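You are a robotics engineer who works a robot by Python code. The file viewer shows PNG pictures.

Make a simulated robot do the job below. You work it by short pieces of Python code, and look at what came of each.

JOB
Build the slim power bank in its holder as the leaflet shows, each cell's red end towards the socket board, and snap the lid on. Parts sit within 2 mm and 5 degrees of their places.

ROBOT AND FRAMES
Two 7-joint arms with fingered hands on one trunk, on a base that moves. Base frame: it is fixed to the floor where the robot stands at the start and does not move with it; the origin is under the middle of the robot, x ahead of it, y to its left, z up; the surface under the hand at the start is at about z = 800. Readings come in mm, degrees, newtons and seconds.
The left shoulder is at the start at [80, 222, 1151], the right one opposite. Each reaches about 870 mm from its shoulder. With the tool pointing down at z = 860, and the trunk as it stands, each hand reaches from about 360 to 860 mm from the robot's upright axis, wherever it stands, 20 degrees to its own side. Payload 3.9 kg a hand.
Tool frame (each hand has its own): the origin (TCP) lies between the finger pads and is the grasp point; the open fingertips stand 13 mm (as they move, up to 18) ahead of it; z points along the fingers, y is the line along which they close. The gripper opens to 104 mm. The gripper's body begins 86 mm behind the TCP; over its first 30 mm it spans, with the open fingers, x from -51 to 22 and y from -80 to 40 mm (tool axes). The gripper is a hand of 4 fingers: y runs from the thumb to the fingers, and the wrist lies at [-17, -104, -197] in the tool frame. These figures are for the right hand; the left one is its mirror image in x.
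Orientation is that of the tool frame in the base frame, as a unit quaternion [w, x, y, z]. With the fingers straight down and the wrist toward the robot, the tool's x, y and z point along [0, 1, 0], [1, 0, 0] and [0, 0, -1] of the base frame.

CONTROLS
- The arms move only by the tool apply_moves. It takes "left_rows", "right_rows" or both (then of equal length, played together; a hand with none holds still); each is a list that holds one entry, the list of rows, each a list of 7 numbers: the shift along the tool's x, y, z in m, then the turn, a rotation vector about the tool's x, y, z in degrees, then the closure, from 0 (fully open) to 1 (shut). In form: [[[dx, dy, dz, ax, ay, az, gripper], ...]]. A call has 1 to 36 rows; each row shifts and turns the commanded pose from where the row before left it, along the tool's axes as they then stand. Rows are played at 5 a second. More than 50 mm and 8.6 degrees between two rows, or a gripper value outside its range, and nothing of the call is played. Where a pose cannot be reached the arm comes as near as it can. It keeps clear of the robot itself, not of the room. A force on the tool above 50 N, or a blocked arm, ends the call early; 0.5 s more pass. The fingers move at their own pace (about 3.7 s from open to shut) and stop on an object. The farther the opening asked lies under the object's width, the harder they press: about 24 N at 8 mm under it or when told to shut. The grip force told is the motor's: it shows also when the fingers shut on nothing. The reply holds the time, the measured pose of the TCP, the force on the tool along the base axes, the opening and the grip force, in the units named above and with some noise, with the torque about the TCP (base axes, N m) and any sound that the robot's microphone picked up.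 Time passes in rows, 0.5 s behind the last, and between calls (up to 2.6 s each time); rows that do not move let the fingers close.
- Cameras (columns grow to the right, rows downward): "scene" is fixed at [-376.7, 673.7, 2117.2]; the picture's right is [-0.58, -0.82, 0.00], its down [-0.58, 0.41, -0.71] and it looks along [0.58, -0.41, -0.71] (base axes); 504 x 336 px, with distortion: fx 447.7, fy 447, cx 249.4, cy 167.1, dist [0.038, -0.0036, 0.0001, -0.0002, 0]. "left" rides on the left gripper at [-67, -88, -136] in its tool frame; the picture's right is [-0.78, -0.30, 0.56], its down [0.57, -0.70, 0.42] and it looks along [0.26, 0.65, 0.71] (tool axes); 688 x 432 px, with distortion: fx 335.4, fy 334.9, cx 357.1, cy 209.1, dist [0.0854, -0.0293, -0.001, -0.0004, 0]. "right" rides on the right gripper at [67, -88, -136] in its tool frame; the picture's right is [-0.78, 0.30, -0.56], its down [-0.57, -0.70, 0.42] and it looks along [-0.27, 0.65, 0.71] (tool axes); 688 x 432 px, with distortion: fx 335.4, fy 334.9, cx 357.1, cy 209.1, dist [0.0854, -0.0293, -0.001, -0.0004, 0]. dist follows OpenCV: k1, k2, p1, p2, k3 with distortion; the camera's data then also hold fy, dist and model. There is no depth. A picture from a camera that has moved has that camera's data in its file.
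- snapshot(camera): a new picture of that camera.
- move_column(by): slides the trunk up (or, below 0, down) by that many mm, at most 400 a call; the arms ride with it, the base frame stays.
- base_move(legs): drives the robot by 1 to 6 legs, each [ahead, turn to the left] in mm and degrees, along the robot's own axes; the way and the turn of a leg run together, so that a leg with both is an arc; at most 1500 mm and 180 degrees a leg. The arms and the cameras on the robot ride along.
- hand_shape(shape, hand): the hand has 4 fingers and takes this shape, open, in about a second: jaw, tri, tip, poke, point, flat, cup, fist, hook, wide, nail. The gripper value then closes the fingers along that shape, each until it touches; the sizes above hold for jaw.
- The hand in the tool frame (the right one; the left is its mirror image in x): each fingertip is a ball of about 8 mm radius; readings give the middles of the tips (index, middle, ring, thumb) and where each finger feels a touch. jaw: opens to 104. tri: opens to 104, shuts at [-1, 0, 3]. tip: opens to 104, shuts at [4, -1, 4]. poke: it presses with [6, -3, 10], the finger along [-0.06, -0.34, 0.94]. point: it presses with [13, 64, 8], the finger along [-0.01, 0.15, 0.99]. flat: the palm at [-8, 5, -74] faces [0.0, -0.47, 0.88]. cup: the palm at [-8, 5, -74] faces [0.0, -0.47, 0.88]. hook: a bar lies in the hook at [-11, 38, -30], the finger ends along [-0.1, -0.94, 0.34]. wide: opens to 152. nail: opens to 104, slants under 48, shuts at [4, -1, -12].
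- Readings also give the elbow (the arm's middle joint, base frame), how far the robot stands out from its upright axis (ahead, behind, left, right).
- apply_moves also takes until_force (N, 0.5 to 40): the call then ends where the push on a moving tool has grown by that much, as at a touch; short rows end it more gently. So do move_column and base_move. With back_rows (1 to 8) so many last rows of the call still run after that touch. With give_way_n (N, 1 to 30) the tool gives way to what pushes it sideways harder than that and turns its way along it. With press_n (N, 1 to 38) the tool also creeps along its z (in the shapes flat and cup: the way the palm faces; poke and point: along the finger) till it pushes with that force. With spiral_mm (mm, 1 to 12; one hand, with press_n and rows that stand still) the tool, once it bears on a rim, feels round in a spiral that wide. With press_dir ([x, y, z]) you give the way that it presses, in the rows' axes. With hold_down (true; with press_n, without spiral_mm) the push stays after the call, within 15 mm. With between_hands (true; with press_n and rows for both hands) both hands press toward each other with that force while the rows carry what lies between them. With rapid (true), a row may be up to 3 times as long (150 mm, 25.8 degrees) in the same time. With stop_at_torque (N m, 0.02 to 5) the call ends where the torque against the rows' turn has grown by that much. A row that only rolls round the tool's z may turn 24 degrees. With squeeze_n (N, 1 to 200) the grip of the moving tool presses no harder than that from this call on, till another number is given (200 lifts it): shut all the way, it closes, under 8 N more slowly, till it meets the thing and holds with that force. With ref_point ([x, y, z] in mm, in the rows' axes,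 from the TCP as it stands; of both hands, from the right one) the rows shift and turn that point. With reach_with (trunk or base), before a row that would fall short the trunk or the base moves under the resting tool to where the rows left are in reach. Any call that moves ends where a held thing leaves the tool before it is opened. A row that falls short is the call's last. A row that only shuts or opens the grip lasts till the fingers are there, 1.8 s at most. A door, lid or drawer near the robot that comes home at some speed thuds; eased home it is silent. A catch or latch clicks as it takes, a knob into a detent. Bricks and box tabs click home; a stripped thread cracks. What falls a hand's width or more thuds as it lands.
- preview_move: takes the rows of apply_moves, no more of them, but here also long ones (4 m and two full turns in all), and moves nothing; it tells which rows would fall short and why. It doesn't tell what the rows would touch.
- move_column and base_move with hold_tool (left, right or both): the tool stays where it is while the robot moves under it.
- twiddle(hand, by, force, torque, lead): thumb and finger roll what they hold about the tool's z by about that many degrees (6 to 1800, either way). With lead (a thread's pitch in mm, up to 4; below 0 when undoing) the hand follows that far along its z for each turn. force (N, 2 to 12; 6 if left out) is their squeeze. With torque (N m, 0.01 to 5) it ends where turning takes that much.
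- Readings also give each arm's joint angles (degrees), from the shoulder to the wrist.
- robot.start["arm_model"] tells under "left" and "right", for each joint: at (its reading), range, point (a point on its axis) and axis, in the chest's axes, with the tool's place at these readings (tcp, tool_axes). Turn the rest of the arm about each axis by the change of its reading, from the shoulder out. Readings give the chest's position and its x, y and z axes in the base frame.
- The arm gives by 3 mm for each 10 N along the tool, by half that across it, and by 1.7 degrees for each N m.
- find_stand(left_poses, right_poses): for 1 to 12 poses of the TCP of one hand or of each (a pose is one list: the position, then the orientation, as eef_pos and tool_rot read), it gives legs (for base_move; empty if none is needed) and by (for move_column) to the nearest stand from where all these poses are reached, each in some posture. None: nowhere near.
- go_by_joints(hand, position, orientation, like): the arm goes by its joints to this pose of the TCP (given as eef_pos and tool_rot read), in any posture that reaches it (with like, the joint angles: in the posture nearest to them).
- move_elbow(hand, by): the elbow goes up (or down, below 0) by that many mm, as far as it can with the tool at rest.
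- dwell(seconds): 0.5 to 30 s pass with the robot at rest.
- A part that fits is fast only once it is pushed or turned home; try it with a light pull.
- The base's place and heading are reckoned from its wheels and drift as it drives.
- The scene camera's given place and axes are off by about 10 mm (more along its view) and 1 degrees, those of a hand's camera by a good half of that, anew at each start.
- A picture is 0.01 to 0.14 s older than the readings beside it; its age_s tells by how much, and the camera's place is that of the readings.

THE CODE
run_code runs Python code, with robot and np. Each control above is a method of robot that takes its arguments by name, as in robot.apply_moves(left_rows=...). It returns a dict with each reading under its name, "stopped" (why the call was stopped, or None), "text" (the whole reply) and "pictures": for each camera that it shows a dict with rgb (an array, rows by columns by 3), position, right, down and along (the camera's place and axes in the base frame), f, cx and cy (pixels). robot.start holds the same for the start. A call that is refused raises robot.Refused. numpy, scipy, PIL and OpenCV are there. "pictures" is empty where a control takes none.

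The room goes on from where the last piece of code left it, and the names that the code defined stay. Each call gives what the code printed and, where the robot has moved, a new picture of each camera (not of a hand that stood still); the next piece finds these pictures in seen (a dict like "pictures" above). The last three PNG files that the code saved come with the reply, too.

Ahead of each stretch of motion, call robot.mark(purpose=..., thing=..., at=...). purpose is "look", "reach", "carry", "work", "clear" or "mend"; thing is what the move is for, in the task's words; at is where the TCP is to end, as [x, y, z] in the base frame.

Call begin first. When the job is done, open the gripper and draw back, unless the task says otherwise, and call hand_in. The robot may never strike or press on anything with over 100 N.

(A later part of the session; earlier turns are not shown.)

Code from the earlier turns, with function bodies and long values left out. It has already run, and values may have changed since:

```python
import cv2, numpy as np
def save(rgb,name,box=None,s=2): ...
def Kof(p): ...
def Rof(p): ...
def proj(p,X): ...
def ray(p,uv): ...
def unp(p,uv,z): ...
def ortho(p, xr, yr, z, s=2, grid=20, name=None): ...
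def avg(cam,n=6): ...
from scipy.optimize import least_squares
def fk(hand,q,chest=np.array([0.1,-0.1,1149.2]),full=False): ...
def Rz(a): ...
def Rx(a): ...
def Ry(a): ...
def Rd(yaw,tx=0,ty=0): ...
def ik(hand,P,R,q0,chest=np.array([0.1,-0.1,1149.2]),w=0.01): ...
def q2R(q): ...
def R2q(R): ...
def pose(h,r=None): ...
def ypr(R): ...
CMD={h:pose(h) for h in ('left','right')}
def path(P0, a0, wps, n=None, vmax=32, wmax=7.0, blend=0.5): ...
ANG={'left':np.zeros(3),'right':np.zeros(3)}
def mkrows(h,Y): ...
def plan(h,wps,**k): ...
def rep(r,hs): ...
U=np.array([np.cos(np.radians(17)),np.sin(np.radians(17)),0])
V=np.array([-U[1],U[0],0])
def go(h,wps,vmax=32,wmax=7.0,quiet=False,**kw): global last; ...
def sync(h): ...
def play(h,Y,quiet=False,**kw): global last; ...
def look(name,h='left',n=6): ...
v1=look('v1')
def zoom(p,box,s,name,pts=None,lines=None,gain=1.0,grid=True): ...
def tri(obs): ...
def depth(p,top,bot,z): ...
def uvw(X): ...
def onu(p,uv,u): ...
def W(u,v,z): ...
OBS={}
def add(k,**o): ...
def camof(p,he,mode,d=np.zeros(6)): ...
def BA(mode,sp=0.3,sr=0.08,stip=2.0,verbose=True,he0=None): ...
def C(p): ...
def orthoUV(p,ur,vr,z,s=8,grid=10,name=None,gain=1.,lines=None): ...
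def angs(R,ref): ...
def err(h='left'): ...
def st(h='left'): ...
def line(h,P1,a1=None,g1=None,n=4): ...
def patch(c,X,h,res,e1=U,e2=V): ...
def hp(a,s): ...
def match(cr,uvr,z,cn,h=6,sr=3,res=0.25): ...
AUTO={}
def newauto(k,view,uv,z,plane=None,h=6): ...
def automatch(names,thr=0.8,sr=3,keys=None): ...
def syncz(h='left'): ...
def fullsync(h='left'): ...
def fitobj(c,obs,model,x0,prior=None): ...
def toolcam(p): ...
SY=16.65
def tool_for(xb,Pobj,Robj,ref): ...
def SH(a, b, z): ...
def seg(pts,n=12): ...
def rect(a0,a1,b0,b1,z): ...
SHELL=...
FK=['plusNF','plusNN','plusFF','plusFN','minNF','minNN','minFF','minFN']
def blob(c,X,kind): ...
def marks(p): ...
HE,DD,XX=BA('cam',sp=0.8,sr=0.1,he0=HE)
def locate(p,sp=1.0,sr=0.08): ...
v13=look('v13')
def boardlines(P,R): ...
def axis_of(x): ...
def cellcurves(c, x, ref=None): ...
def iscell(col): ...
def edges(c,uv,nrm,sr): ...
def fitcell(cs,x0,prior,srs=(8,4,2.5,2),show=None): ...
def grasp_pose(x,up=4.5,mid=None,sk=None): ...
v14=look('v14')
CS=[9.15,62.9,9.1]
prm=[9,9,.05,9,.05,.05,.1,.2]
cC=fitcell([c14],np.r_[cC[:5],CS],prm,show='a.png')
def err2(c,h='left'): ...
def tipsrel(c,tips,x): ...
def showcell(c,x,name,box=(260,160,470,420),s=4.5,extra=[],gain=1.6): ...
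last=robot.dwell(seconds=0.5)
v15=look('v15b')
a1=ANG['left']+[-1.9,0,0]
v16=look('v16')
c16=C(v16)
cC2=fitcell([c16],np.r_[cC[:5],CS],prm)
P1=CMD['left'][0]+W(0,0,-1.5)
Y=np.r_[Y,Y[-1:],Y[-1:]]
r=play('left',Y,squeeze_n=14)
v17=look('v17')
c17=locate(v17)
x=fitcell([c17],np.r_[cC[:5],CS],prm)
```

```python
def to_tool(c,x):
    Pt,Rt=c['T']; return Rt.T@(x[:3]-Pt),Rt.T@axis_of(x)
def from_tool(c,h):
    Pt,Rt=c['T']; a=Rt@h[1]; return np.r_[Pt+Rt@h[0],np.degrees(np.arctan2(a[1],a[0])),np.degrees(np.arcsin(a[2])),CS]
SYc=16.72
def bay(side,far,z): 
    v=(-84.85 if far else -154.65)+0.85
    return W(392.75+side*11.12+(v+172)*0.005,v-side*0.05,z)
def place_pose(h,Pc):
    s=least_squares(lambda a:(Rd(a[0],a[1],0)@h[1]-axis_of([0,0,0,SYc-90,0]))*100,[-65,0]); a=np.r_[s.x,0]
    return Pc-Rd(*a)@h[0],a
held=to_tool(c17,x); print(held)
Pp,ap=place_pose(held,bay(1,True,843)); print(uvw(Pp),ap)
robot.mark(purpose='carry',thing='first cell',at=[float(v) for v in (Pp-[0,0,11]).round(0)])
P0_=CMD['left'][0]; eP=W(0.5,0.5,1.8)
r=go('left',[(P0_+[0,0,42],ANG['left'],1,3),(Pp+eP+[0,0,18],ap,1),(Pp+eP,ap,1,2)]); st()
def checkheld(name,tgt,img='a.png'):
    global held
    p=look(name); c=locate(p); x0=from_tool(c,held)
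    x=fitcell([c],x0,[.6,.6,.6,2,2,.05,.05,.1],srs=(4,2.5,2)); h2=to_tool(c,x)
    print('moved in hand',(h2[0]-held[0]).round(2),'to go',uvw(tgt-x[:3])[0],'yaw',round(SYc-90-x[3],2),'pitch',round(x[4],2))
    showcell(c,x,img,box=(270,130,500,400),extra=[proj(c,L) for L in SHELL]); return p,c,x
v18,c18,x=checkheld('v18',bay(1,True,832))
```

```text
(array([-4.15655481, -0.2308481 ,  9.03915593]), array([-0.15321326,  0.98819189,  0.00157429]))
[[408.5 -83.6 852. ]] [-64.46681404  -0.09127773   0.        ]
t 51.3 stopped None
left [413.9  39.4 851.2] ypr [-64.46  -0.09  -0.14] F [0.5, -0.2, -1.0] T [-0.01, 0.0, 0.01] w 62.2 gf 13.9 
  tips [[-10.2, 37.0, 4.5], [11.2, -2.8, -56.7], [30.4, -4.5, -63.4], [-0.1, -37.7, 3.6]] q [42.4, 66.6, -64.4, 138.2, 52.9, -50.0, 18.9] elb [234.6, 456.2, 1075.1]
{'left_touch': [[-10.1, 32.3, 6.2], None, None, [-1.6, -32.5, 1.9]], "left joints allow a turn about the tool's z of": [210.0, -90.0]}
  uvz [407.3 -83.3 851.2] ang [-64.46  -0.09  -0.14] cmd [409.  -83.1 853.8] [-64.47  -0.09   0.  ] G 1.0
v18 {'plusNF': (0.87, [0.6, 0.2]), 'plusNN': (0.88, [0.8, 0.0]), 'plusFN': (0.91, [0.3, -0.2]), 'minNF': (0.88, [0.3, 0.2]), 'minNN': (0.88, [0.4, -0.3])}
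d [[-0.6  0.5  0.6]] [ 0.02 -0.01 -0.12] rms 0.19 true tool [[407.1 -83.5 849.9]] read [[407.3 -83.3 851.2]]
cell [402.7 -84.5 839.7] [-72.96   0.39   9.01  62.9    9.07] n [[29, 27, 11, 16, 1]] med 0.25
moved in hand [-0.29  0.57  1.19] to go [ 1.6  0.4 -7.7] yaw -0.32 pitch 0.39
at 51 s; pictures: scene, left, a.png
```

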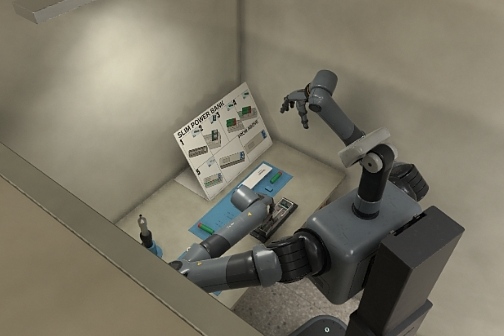

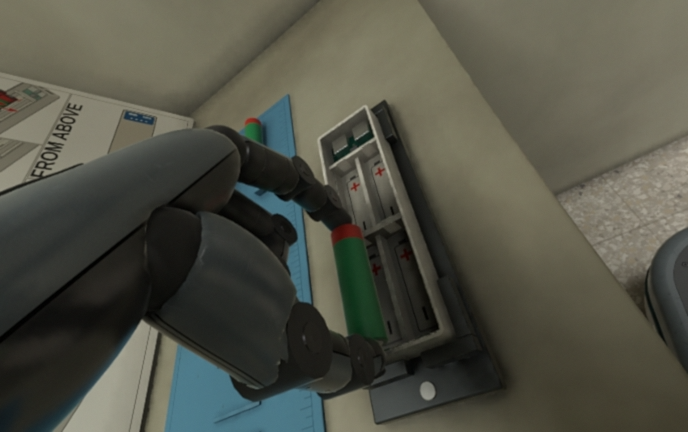

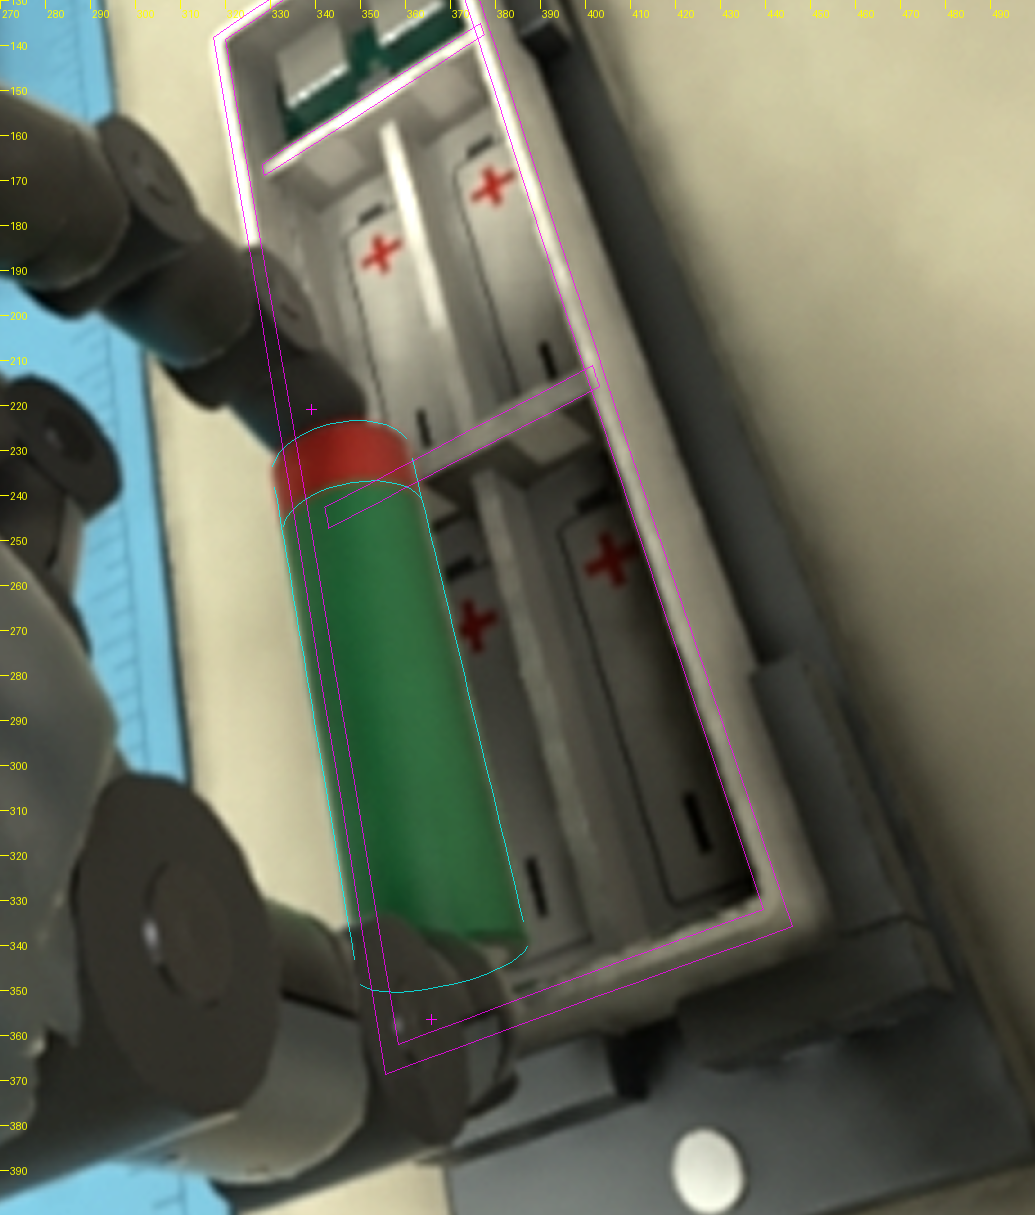

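```python
def blob(c,X,kind,thr=0.75):
    ga=np.arange(-6,6.01,.2) if kind=='p' else np.arange(-4.6,4.61,.2); gb=np.arange(-8,8.01,.2); A,B=np.meshgrid(ga,gb,indexing='ij')
    uv=proj(c,X+A.reshape(-1,1)*U+B.reshape(-1,1)*V).astype(np.float32).reshape(A.shape+(2,))
    if uv.min()<1 or uv[...,0].max()>686 or uv[...,1].max()>430: return None
    im=cv2.remap(c['rgb'].astype(np.float32),uv[...,0],uv[...,1],cv2.INTER_CUBIC).clip(0)
    a,b=A[10:-10,10:-10],B[10:-10,10:-10]
    if kind=='p': s=((im[...,0]-im[...,1])/(im[...,0]+5)).clip(0); T=((abs(a)<.95)&(abs(b)<4))|((abs(b)<.95)&(abs(a)<4))
    else: g=im.mean(2); s=-np.minimum(g/np.median(g,axis=0,keepdims=True),1); T=(abs(a)<.95)&(abs(b)<3.7)
    T=cv2.GaussianBlur(T.astype(np.float32),(0,0),2.5); cc=cv2.matchTemplate(s.astype(np.float32),T,cv2.TM_CCOEFF_NORMED); i,j=np.unravel_index(cc.argmax(),cc.shape)
    if cc.max()<thr or min(i,j)==0 or max(i,j)>=20: return None
    di=(cc[i-1,j]-cc[i+1,j])/(2*(cc[i-1,j]-2*cc[i,j]+cc[i+1,j])); dj=(cc[i,j-1]-cc[i,j+1])/(2*(cc[i,j-1]-2*cc[i,j]+cc[i,j+1]))
    d=np.array([i+di-10,j+dj-10])*.2
    return proj(c,X+d[0]*U+d[1]*V)[0],cc.max(),d
c18=locate(v18)
add('screwL',v1=(443.2,413.4)); print(uvw(tri([(C(v1),(443.2,413.4)),(c18,(427.2,390.2))])[0]),tri([(C(v1),(443.2,413.4)),(c18,(427.2,390.2))])[1])
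zoom(c18,(300,90,470,260),7,'a.png',gain=1.2,lines=[proj(c18,L) for L in SHELL]+[(proj(c18,L),1) for L in boardlines(W(392.65,-204.7,813.5),Rz(SY-90))[1:]],pts=proj(c18,[XX[k] for k in FK]))
zoom(c18,(330,220,490,380),7,'b.png',gain=2.4,lines=[proj(c18,L) for L in SHELL],pts=proj(c18,[XX[k] for k in FK]))
x=fitcell([c18],from_tool(c18,held),[.6,.3,.3,2,2,.5,.05,.1],srs=(4,2.5,2)); print(to_tool(c18,x)[0]-held[0],uvw(bay(1,True,832)-x[:3]))
```

```text
v18 {'plusNF': (0.93, [0.1, 0.1]), 'plusNN': (0.93, [0.3, -0.1]), 'plusFF': (0.88, [-0.4, 0.1]), 'plusFN': (0.97, [-0.3, -0.1]), 'minNF': (0.96, [-0.1, -0.2]), 'minNN': (0.95, [-0.0, -0.3]), 'minFF': (0.91, [-0.6, -0.0])}
d [[-0.4  0.6  0.9]] [ 0.09  0.01 -0.25] rms 0.2 true tool [[407.3 -83.4 850.2]] read [[407.3 -83.3 851.2]]
[[393.7 -32.6 809.5]] [array([0.3, 0.2]), array([-0.4,  0.2])]
cell [402.4 -83.9 841.2] [-72.61  -0.23   8.75  62.9    9.09] n [[29, 27, 11, 16, 1]] med 0.03
[-0.71464163  0.03022981  0.05676876] [[ 1.9 -0.2 -9.2]]
at 51 s; pictures: a.png, b.png
```

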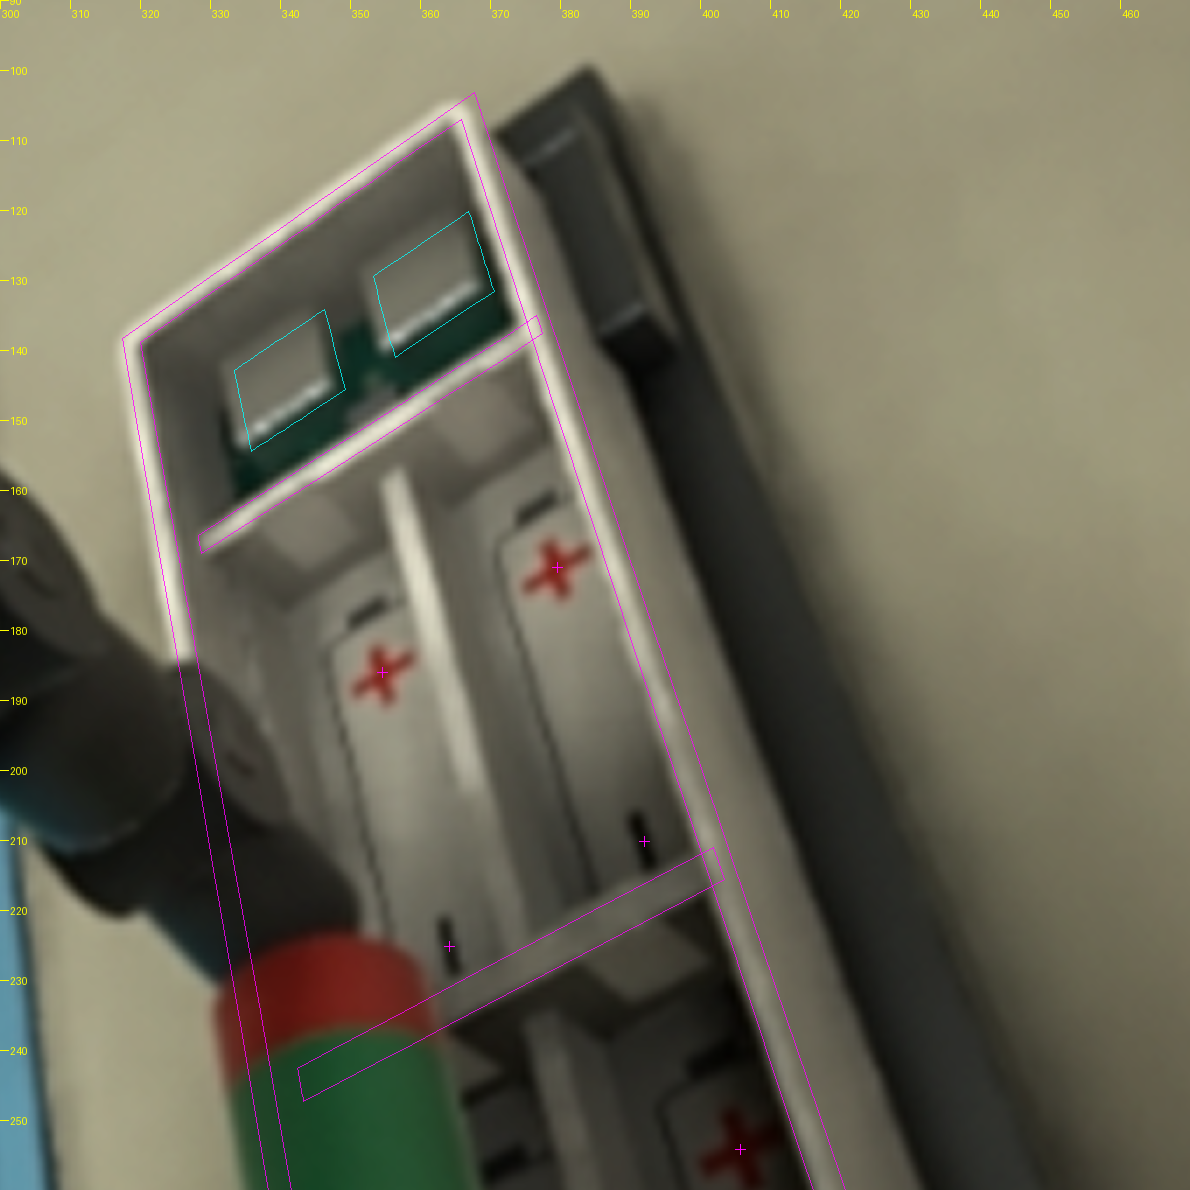

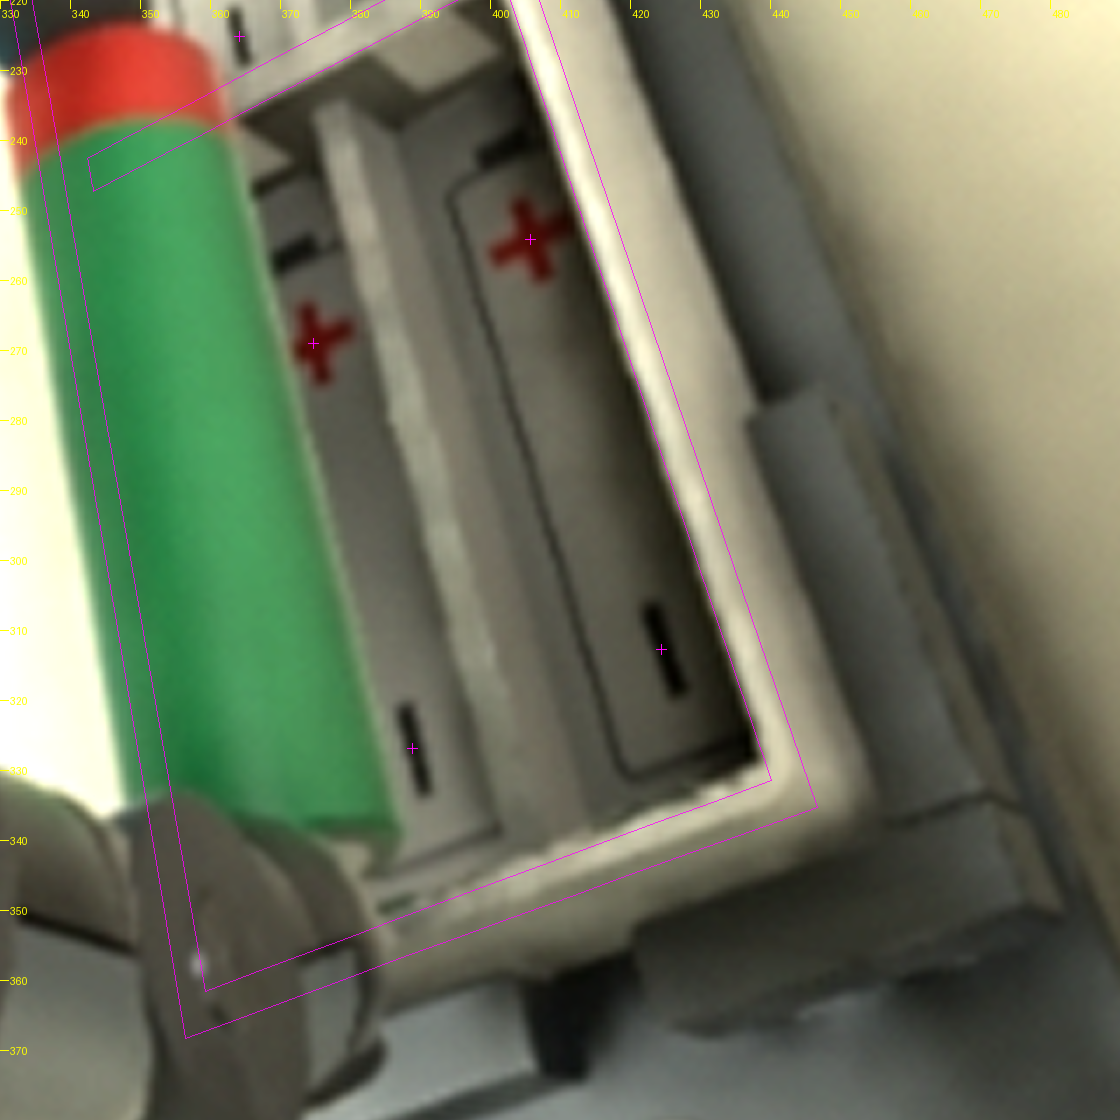

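```python
ZR=830.0
SHELL=[rect(-22.1,22.1,-218.5,-50.0,ZR),rect(-24.3,24.3,-220.9,-47.7,ZR),rect(-22,22,-190.6,-187.8,825),rect(-22,22,-121.5,-118,825)]
def checkheld(name,tgt,img='a.png'):
    p=look(name); c=locate(p); x0=from_tool(c,held)
    x=fitcell([c],x0,[.4,.3,.3,2,2,.3,.05,.1],srs=(4,2.5,2)); h2=to_tool(c,x)
    print('moved in hand',(h2[0]-held[0]).round(2),'to go',uvw(tgt-x[:3])[0],'rigid',uvw(tgt-x0[:3])[0],'yaw',round(SYc-90-x[3],2),'pitch',round(x[4],2))
    showcell(c,x,img,box=(270,130,500,400),extra=[proj(c,L) for L in SHELL]); return p,c,x
r=play('left',line('left',CMD['left'][0]+W(1.5,0,-5.0),ANG['left']+[-0.5,0,0],n=3),until_force=2.5)
if r['stopped']: syncz()
st()
v19,c19,x=checkheld('v19',bay(1,True,832))
```

```text
t 52.3 stopped None
left [416.4  39.5 847.3] ypr [-6.493e+01  5.000e-02 -2.200e-01] F [0.4, 0.0, 0.0] T [0.03, -0.02, 0.02] w 62.2 gf 14.4 
  tips [[-10.2, 37.0, 4.5], [11.2, -2.8, -56.7], [30.4, -4.5, -63.4], [-0.1, -37.7, 3.6]] q [42.3, 66.3, -64.7, 137.5, 53.1, -49.5, 17.9] elb [234.7, 458.2, 1075.6]
{'left_touch': [[-10.3, 31.9, 5.0], None, None, [-1.6, -31.9, 2.9]], "left joints allow a turn about the tool's z of": [210.0, -90.0]}
  uvz [409.8 -84.  847.3] ang [-6.493e+01  5.000e-02 -2.200e-01] cmd [410.5 -83.1 848.8] [-64.97  -0.09   0.  ] G 1.0
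v19 {'plusNF': (0.93, [-0.1, 1.4]), 'plusNN': (0.94, [0.0, 1.3]), 'plusFF': (0.87, [-0.5, 1.2]), 'plusFN': (0.97, [-0.2, 1.1]), 'minNF': (0.96, [-0.3, 1.0]), 'minNN': (0.97, [-0.1, 1.1]), 'minFF': (0.96, [-0.6, 1.1])}
d [[ 0.1 -0.7  0.7]] [ 0.05  0.   -0.12] rms 0.15 true tool [[409.1 -83.5 845.7]] read [[409.8 -84.  847.3]]
cell [404.  -84.  836.5] [-72.27  -0.67   9.01  62.9    9.12] n [[29, 26, 10, 16, 1]] med 0.22
moved in hand [-0.9  -0.02  0.23] to go [ 0.3 -0.1 -4.5] rigid [-0.6 -0.2 -4.7] yaw -1.01 pitch -0.67
at 52 s; pictures: scene, left, a.png
```

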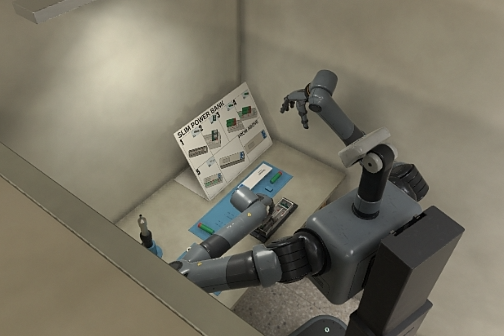

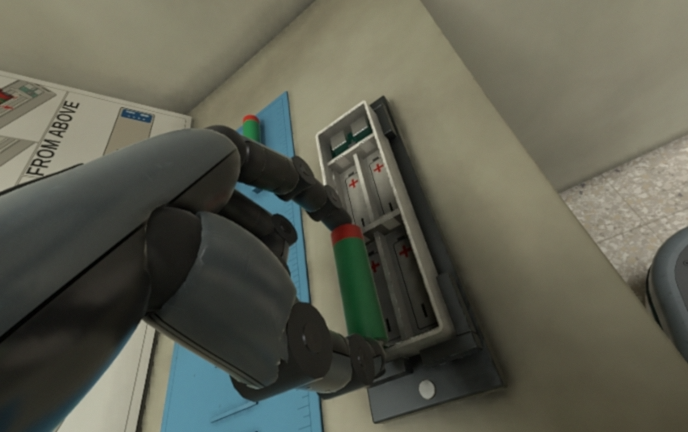

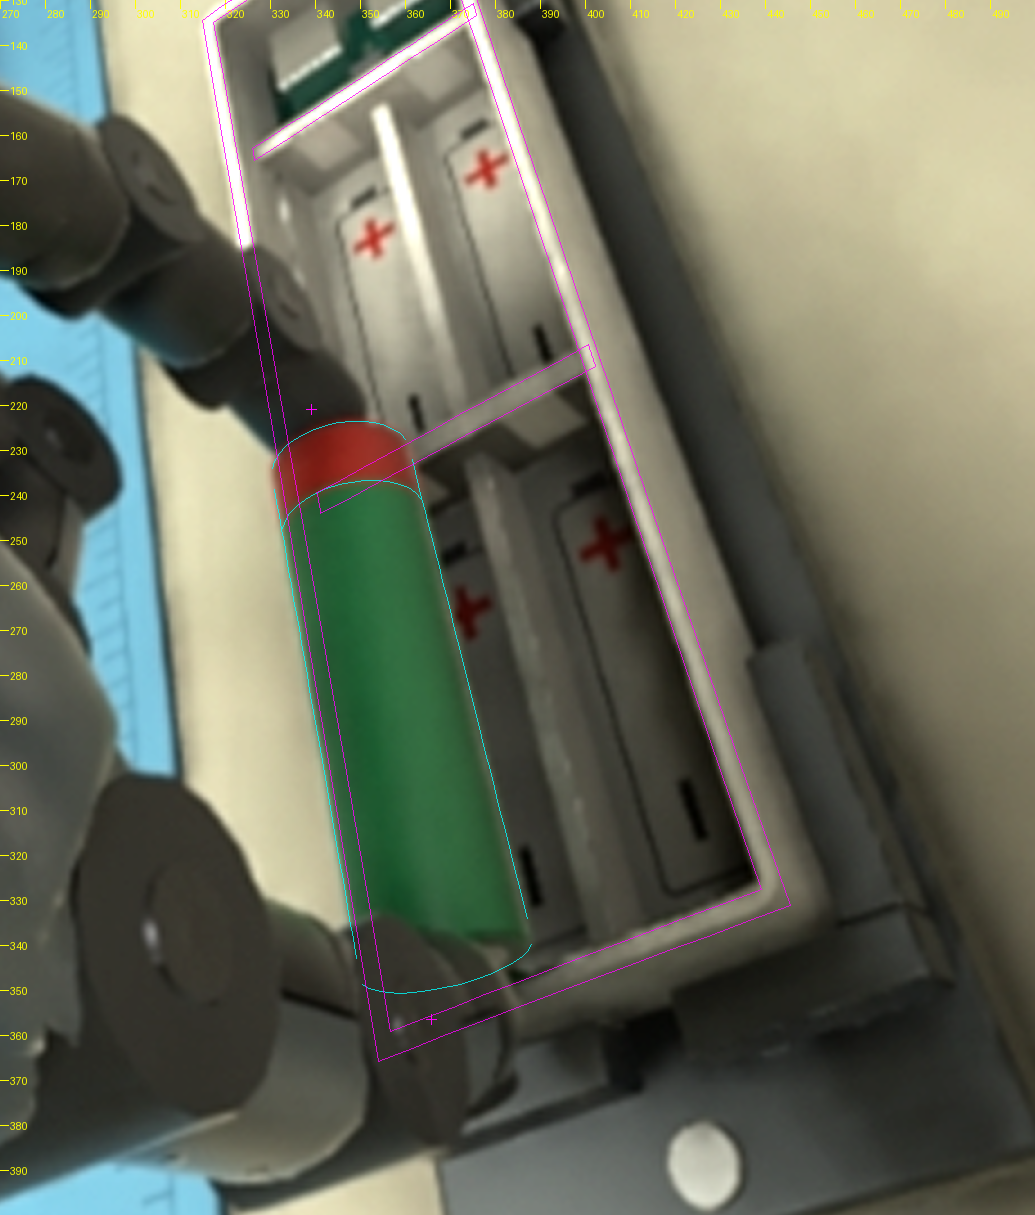

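```python
def down(dz,du=0,dv=0,f=2.5,n=6,dyaw=0):
    P0_=CMD['left'][0].copy(); z0=pose('left')[0][2]
    Y=line('left',P0_+[0,0,-dz],n=n); Y[:,:3]+=W(du,dv,0); Y[:,3]+=dyaw
    r=play('left',Y,until_force=f)
    if r['stopped']:
        P=CMD['left'][0].copy(); P[2]=P0_[2]+pose('left')[0][2]-z0; CMD['left']=(P,CMD['left'][1])
    st(); return r
r=down(8,dyaw=-0.5)
v20,c20,x=checkheld('v20',bay(1,True,832))
```

```text
t 54.1 stopped stopped in row 6 (left hand): the force on the tool changed by as much as was asked; the commanded pose now lies on the row's line, as far along as the tool got
left [416.5  40.  842. ] ypr [-6.54e+01  5.00e-02 -2.20e-01] F [-1.8, 0.3, 0.5] T [0.01, 0.04, 0.02] w 61.5 gf 14.1 
  tips [[-10.2, 37.0, 4.5], [11.2, -2.8, -56.7], [30.0, -4.6, -63.9], [-0.1, -37.7, 3.6]] q [42.1, 66.0, -65.1, 137.0, 53.1, -49.1, 17.0] elb [234.7, 456.4, 1071.1]
{'left_touch': [[-9.2, 32.9, 5.2], None, None, [-1.4, -32.6, 3.4]], "left joints allow a turn about the tool's z of": [210.0, -90.0], 'stopped in row 6 (left hand)': "the force on the tool changed by as much as was asked; the commanded pose now lies on the row's line, as far along as the tool got"}
  uvz [410.  -83.5 842. ] ang [-6.54e+01  5.00e-02 -2.20e-01] cmd [410.5 -83.1 843.5] [-65.47  -0.09   0.  ] G 1.0
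v20 {'plusNF': (0.92, [0.1, 0.9]), 'plusNN': (0.93, [0.1, 0.8]), 'plusFN': (0.97, [-0.2, 0.8]), 'minNF': (0.93, [-0.1, 0.5]), 'minNN': (0.96, [0.0, 0.5])}
d [[-0.  -0.5  0.3]] [ 0.01  0.01 -0.05] rms 0.18 true tool [[408.9 -83.4 841.4]] read [[410.  -83.5 842. ]]
cell [403.4 -83.9 832.2] [-72.82  -0.48   8.87  62.9    9.12] n [[29, 28, 12, 16, 1]] med 0.24
moved in hand [-1.29  0.08  0.22] to go [ 0.9 -0.1 -0.2] rigid [-0.4 -0.4 -0.4] yaw -0.46 pitch -0.48
at 54 s; pictures: scene, left, a.png
```

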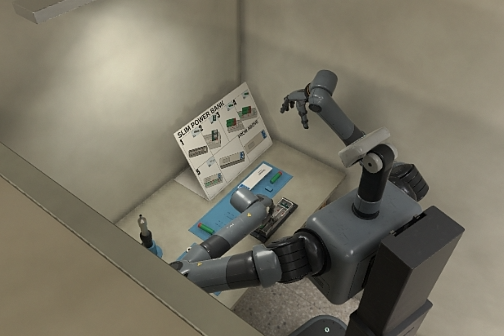

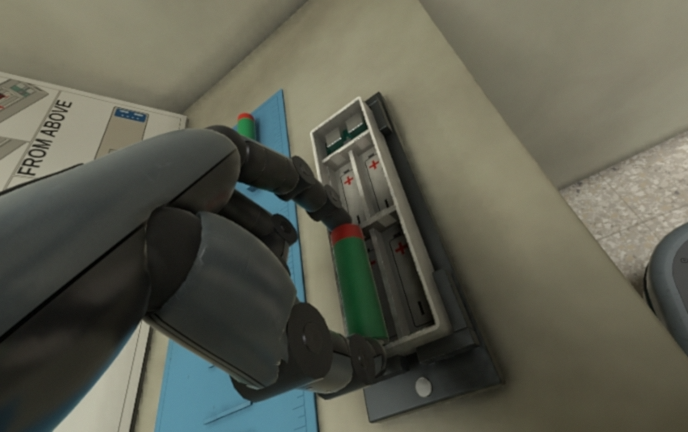

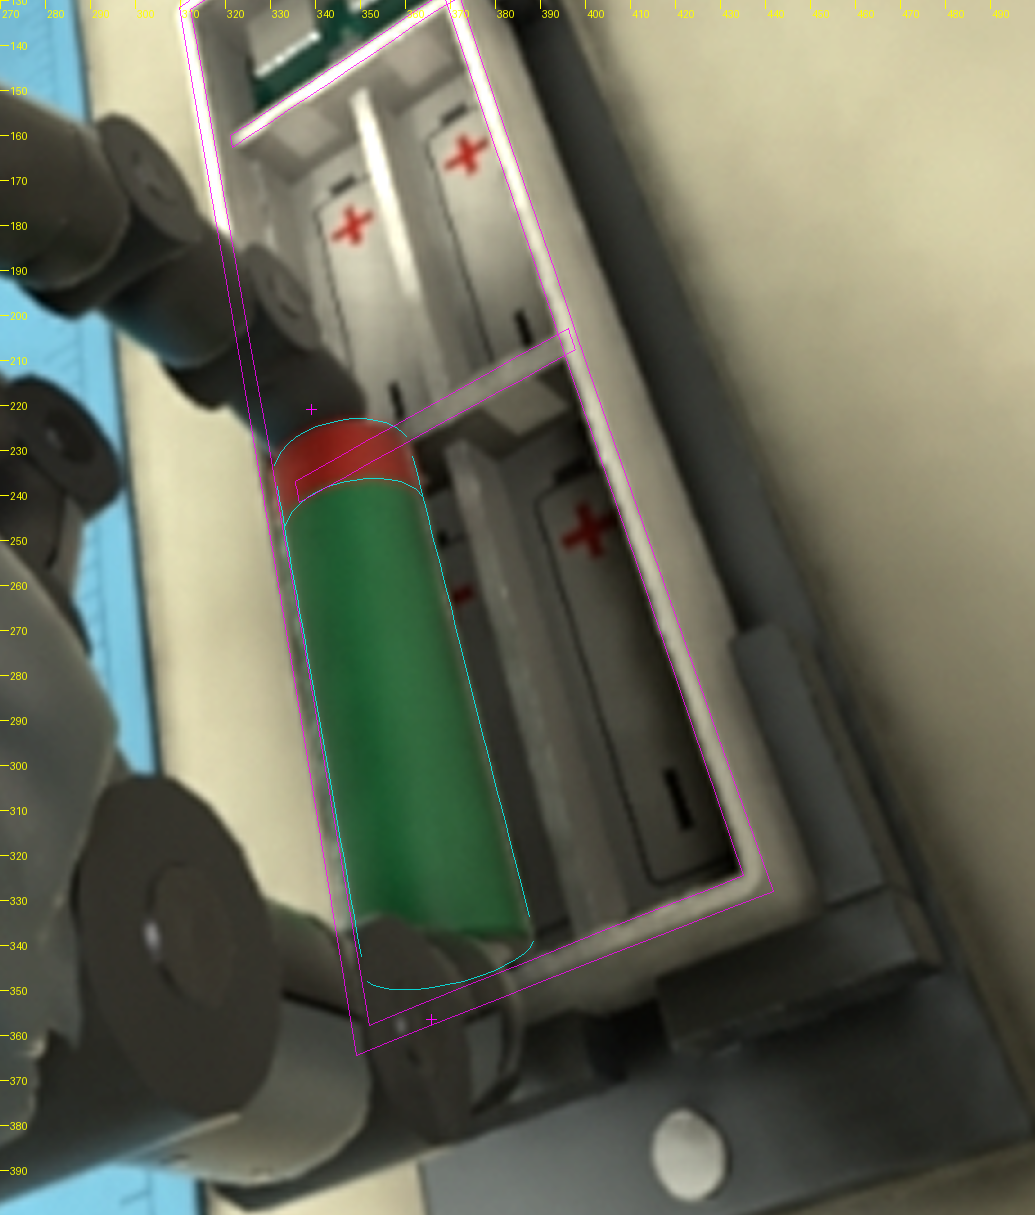

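```python
def hold(g,n=2,**k):
    r=play('left',np.tile(np.r_[CMD['left'][0],ANG['left'],g],(n,1)),**k); st(); return r
r=hold(0.32,1)
def checkseat(name,side,far):
    p=look(name); c=locate(p)
    x=fitcell([c],np.r_[bay(side,far,820.4),SYc-90,0,CS],[.4,.4,3,1,3,.2,.05,.1],srs=(5,3,2))
    showcell(c,np.r_[bay(side,far,820.4),SYc-90,0,CS],'a.png',box=(270,130,500,400)); return p,c,x
v21,c21,x=checkseat('v21',1,True)
```

```text
t 55.4 stopped None
left [416.9  40.  841.6] ypr [-6.54e+01 -6.00e-02 -2.50e-01] F [0.6, 0.0, 0.6] T [0.0, 0.02, -0.01] w 72.2 gf 0.0 
  tips [[-11.6, 41.6, 5.1], [10.8, -2.9, -51.7], [29.8, -4.9, -59.7], [1.7, -42.6, 2.7]] q [42.0, 66.1, -65.1, 136.9, 53.0, -49.0, 17.0] elb [234.7, 456.4, 1071.1]
{'left_mean force': [-0.24, -0.07, 0.65], 'right_mean force': [0.02, -0.01, -0.02], "left joints allow a turn about the tool's z of": [210.0, -90.0]}
  uvz [410.4 -83.6 841.6] ang [-6.54e+01 -6.00e-02 -2.50e-01] cmd [410.5 -83.1 843.5] [-65.47  -0.09   0.  ] G 0.32
v21 {'plusNF': (0.92, [0.3, -0.5]), 'plusNN': (0.93, [0.4, -0.6]), 'plusFN': (0.97, [0.1, -0.3]), 'minNF': (0.93, [0.1, -0.7]), 'minNN': (0.96, [0.2, -0.7]), 'minFN': (0.77, [-0.0, -0.1])}
d [[ 0.2 -0.2 -0.7]] [ 0.03  0.01 -0.08] rms 0.19 true tool [[409.5 -83.9 840.3]] read [[410.4 -83.6 841.6]]
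cell [404.6 -84.2 827.9] [-74.26   0.76   8.99  62.9    9.02] n [[29, 28, 10, 16, 0]] med 0.32
at 55 s; pictures: scene, left, a.png
```

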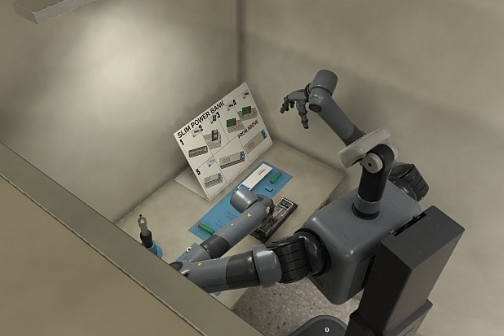

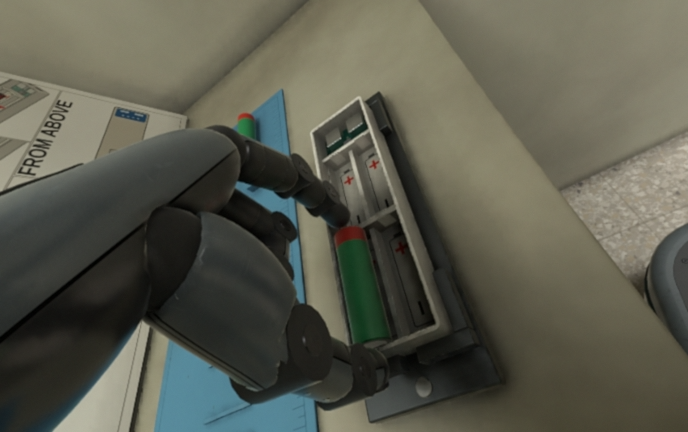

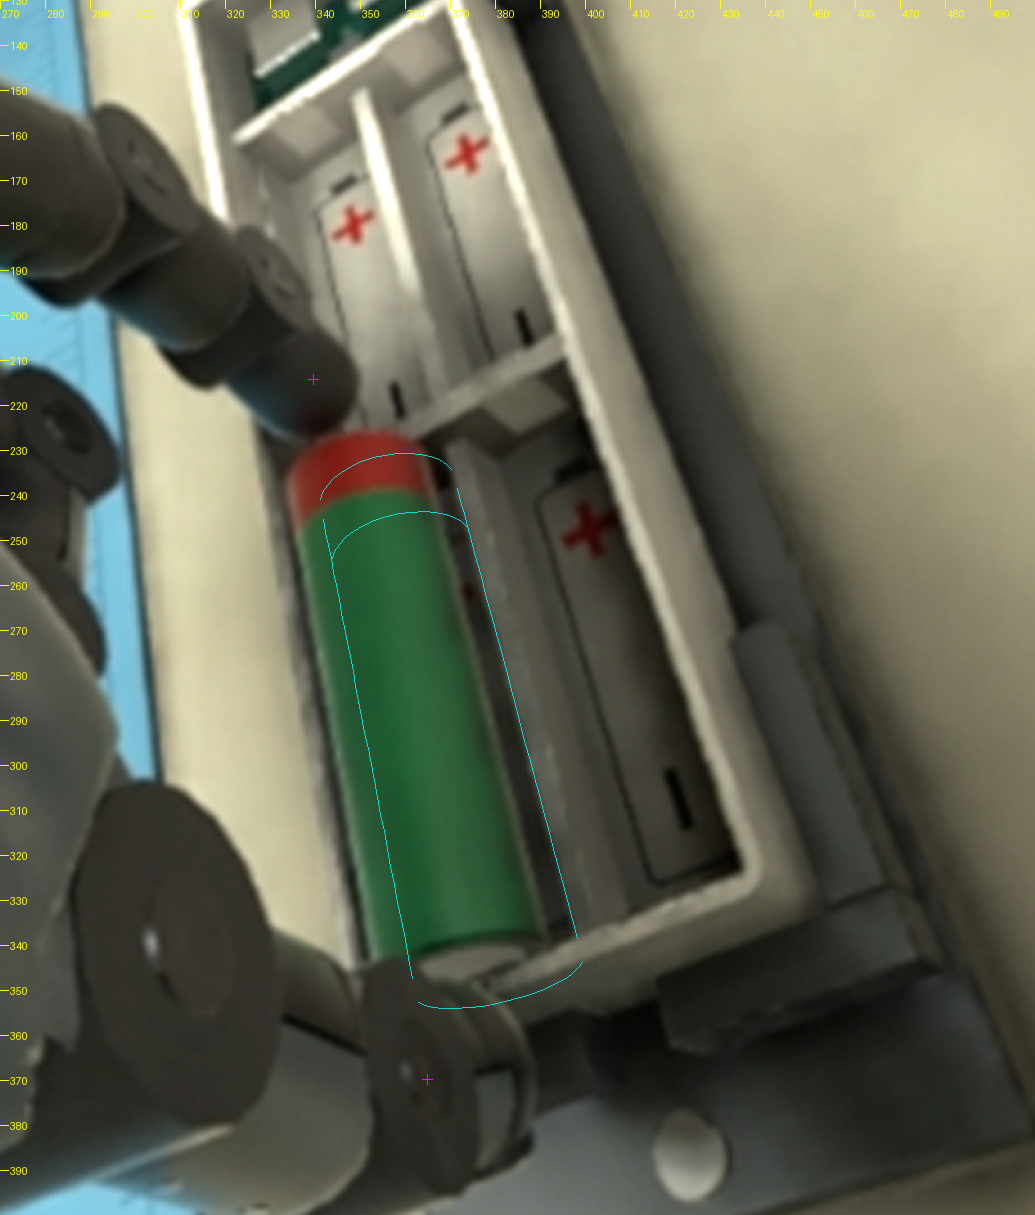

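```python
def press_pose(side,far,zaxis):
    a=np.array([SYc-90+12,-2,0]); return bay(side,far,zaxis+9.15+7.8)+W(0,-0.85,0)-Rd(*a)@np.array([-4.2,0,3.5]),a
eP,eA=err2(c21); print(uvw(eP),eA)
Pq,aq=press_pose(1,True,831.5); print(uvw(Pq))
robot.mark(purpose='work',thing='first cell',at=[float(v) for v in (Pq-[0,0,11]).round(0)])
P0_=CMD['left'][0]
r=go('left',[(P0_+[0,0,15],ANG['left'],0.32,2),(Pq+eP,aq+eA,0.77)]); st()
v22=look('v22'); c22=locate(v22); print(tipsrel(c22,v22['tips'][[0,3]],x))
showcell(c22,x,'a.png',box=(270,130,500,400))
```

```text
[[1.  0.8 3.3]] [-0.0089524  -0.05985172  0.32460765]
[[408.4 -83.9 851.9]]
t 58.3 stopped None
left [417.1  39.3 853.6] ypr [-61.41  -2.25   0.49] F [-0.2, 0.9, -0.5] T [0.01, 0.02, 0.02] w 21.5 gf 0.0 
  tips [[-8.2, 17.4, 5.0], [10.8, -3.4, -45.6], [30.1, -7.6, -53.9], [-0.8, -21.2, 3.0]] q [39.5, 67.0, -63.4, 139.3, 47.2, -49.0, 23.1] elb [224.4, 461.8, 1067.7]
{"left joints allow a turn about the tool's z of": [210.0, -80.0]}
  uvz [410.4 -84.4 853.6] ang [-61.41  -2.25   0.49] cmd [409.4 -83.2 855.2] [-61.29  -2.06   0.32] G 0.7700000000000002
v22 {'plusNF': (0.92, [0.7, 0.2]), 'plusNN': (0.93, [0.8, 0.2]), 'plusFN': (0.94, [0.5, 0.2]), 'minNF': (0.96, [0.5, -0.1]), 'minNN': (0.97, [0.6, -0.0])}
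d [[-0.6 -0.   0.2]] [ 0.01  0.01 -0.05] rms 0.14 true tool [[409.  -84.4 852.8]] read [[410.4 -84.4 853.6]]
[[ 19.4   0.3  20.3]
 [-19.9  -1.1  21.4]]
at 58 s; pictures: scene, left, a.png
```

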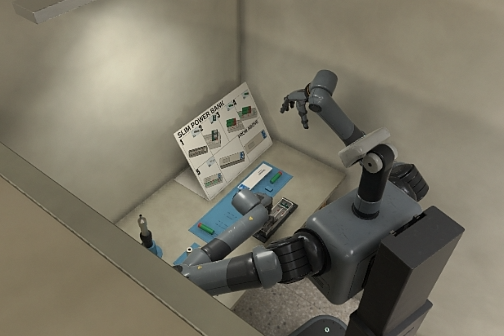

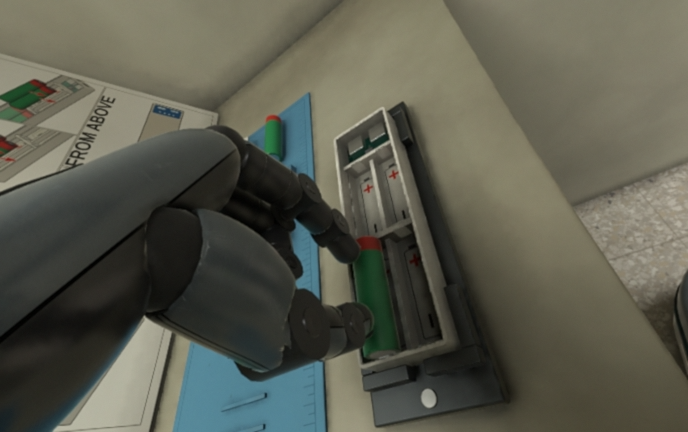

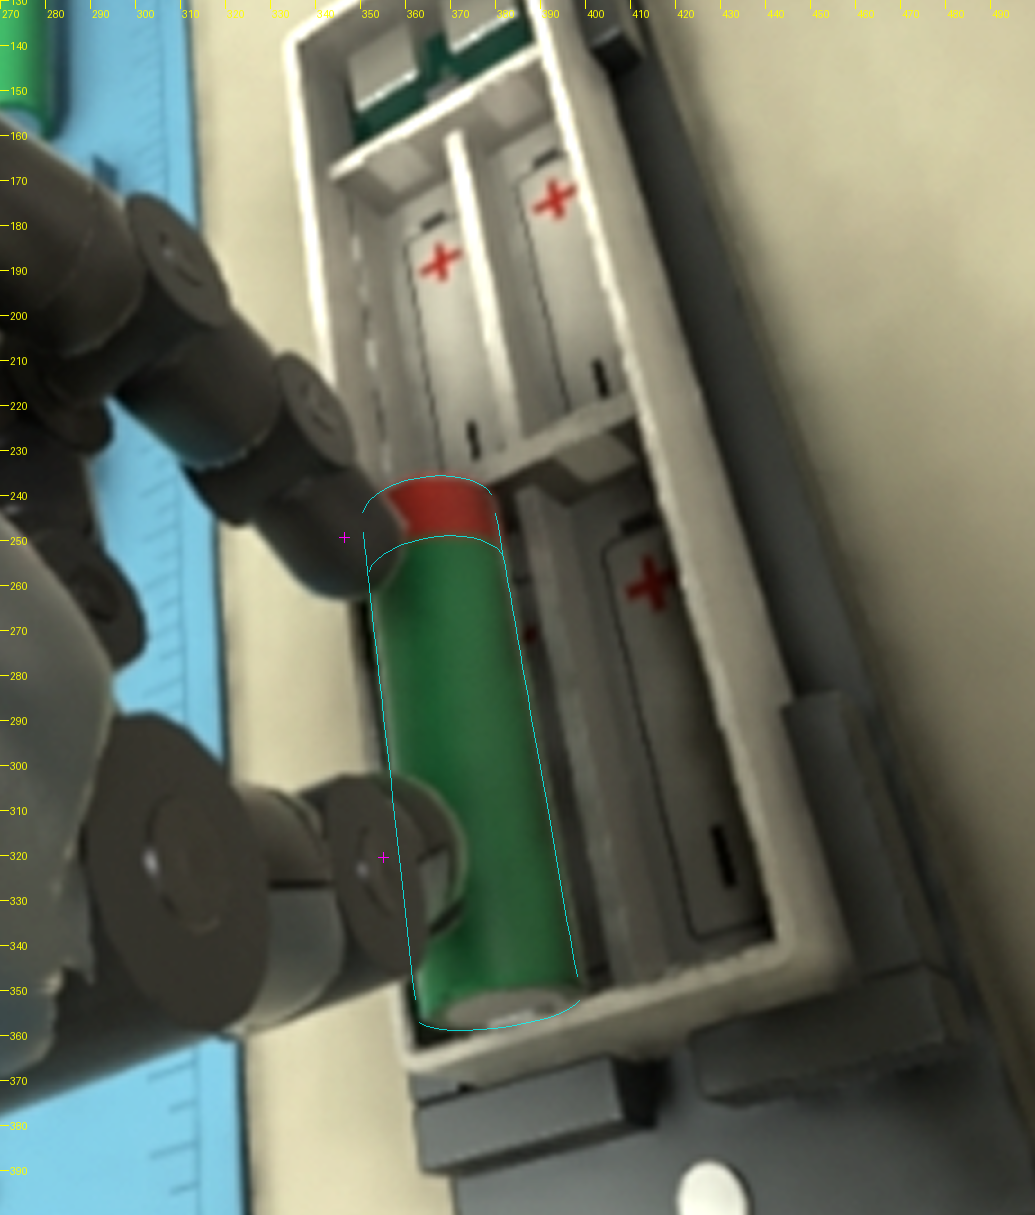

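```python
r=down(16,f=18,n=8)
v23,c23,x=checkseat('v23',1,True); print(tipsrel(c23,v23['tips'][[0,3]],x))
```

```text
t 60.4 stopped None
left [415.7  38.4 843.2] ypr [-61.41  -2.03   0.55] F [-1.8, 2.6, 14.0] T [0.21, 0.15, -0.01] w 23.1 gf 0.1 
  tips [[-7.6, 16.1, 3.3], [10.7, -4.0, -47.7], [29.7, -7.0, -56.1], [-0.2, -19.2, 2.8]] q [38.6, 66.0, -64.3, 138.3, 45.5, -48.6, 22.8] elb [224.6, 457.5, 1062.7]
{'left_touch': [[-6.8, 16.9, 11.4], None, None, [-1.5, -23.3, 12.3]], "left joints allow a turn about the tool's z of": [210.0, -90.0], 'heard': 'snap'}
  uvz [408.8 -84.8 843.2] ang [-61.41  -2.03   0.55] cmd [409.4 -83.2 839.2] [-61.29  -2.06   0.32] G 0.7700000000000002
v23 {}
no marks
cell [403.7 -84.8 825. ] [-73.76   1.81   8.91  62.91   9.01] n [[28, 11, 5, 11, 0]] med 0.2
[[ 19.1   1.1  15.2]
 [-17.    0.8  15.5]]
at 60 s; pictures: scene, left, a.png
```

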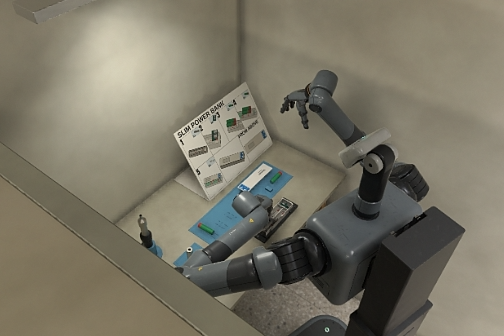

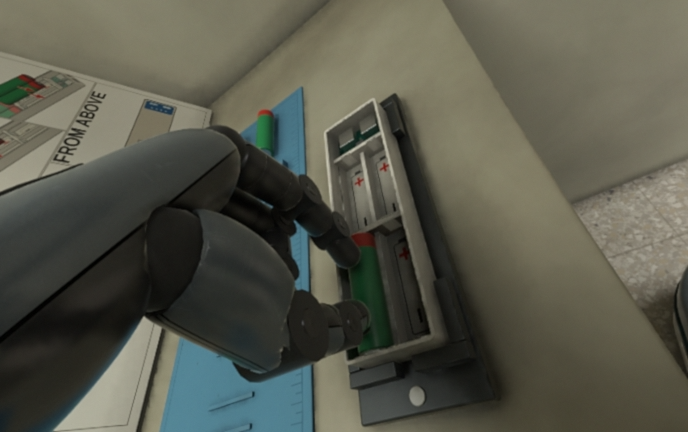

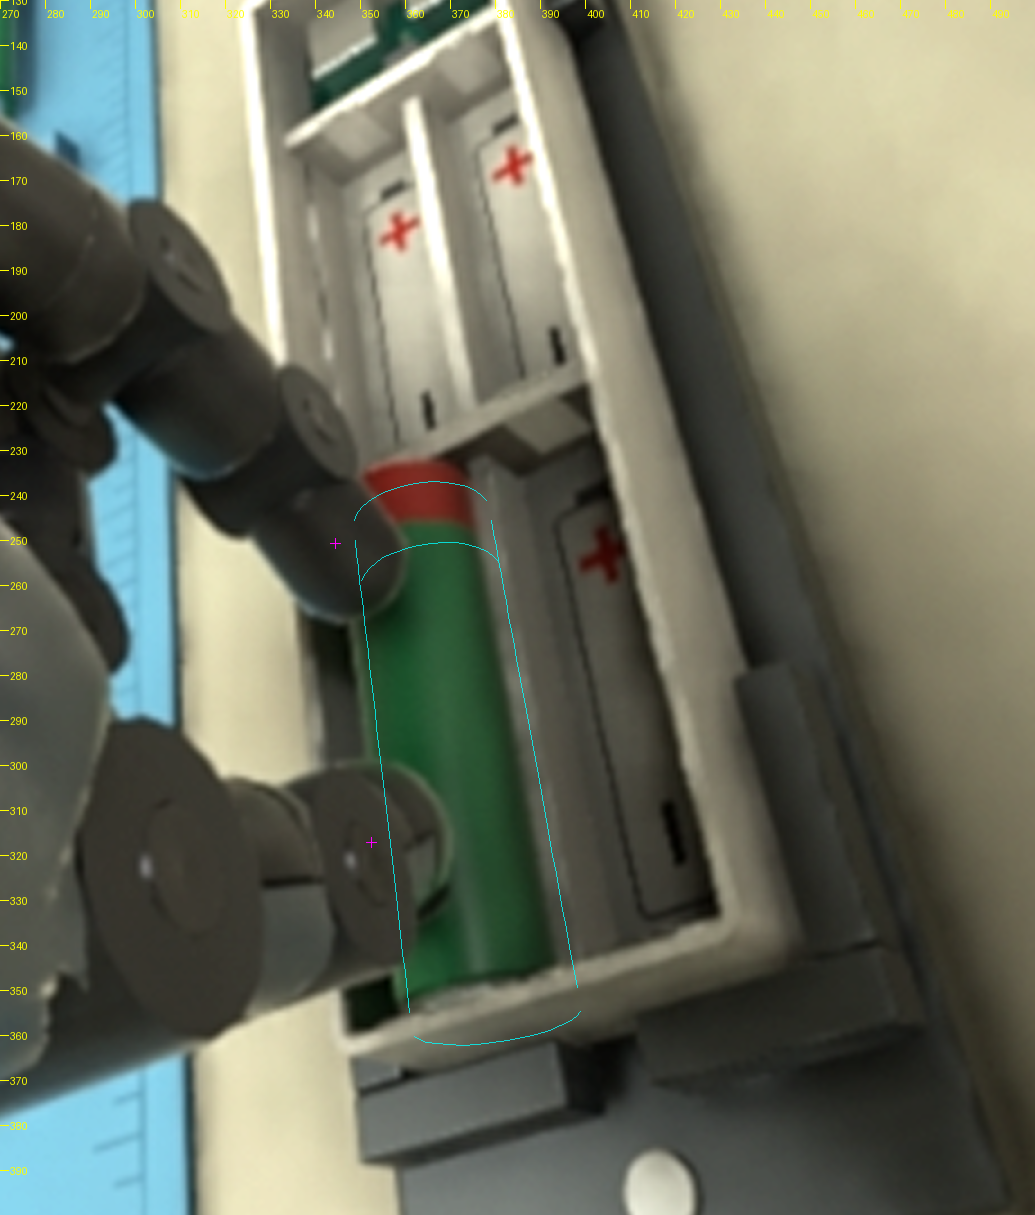

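```python
_loc=locate
def locate(p,**k):
    if p['name'] not in DD:
        d=p['tool'][0]-C(p)['T'][0]
        if np.linalg.norm(d)>3: DD[p['name']]=np.r_[d-W(0.6,0,0.9),0,0,0]; k=dict(sp=4,sr=0.3)
    return _loc(p,**k)
c23=locate(v23)
x=fitcell([c23],np.r_[bay(1,True,820.4),SYc-90,0,CS],[.4,.4,3,1,3,.2,.05,.1],srs=(5,3,2))
zoom(v22,(335,115,400,175),14,'a.png',gain=1.3)
zoom(v13,(320,240,400,330),12,'b.png',gain=1.3)
```

```text
v23 {}
no marks
cell [403.7 -84.8 825. ] [-73.76   1.81   8.91  62.91   9.01] n [[28, 11, 5, 11, 0]] med 0.2
at 60 s; pictures: a.png, b.png
```

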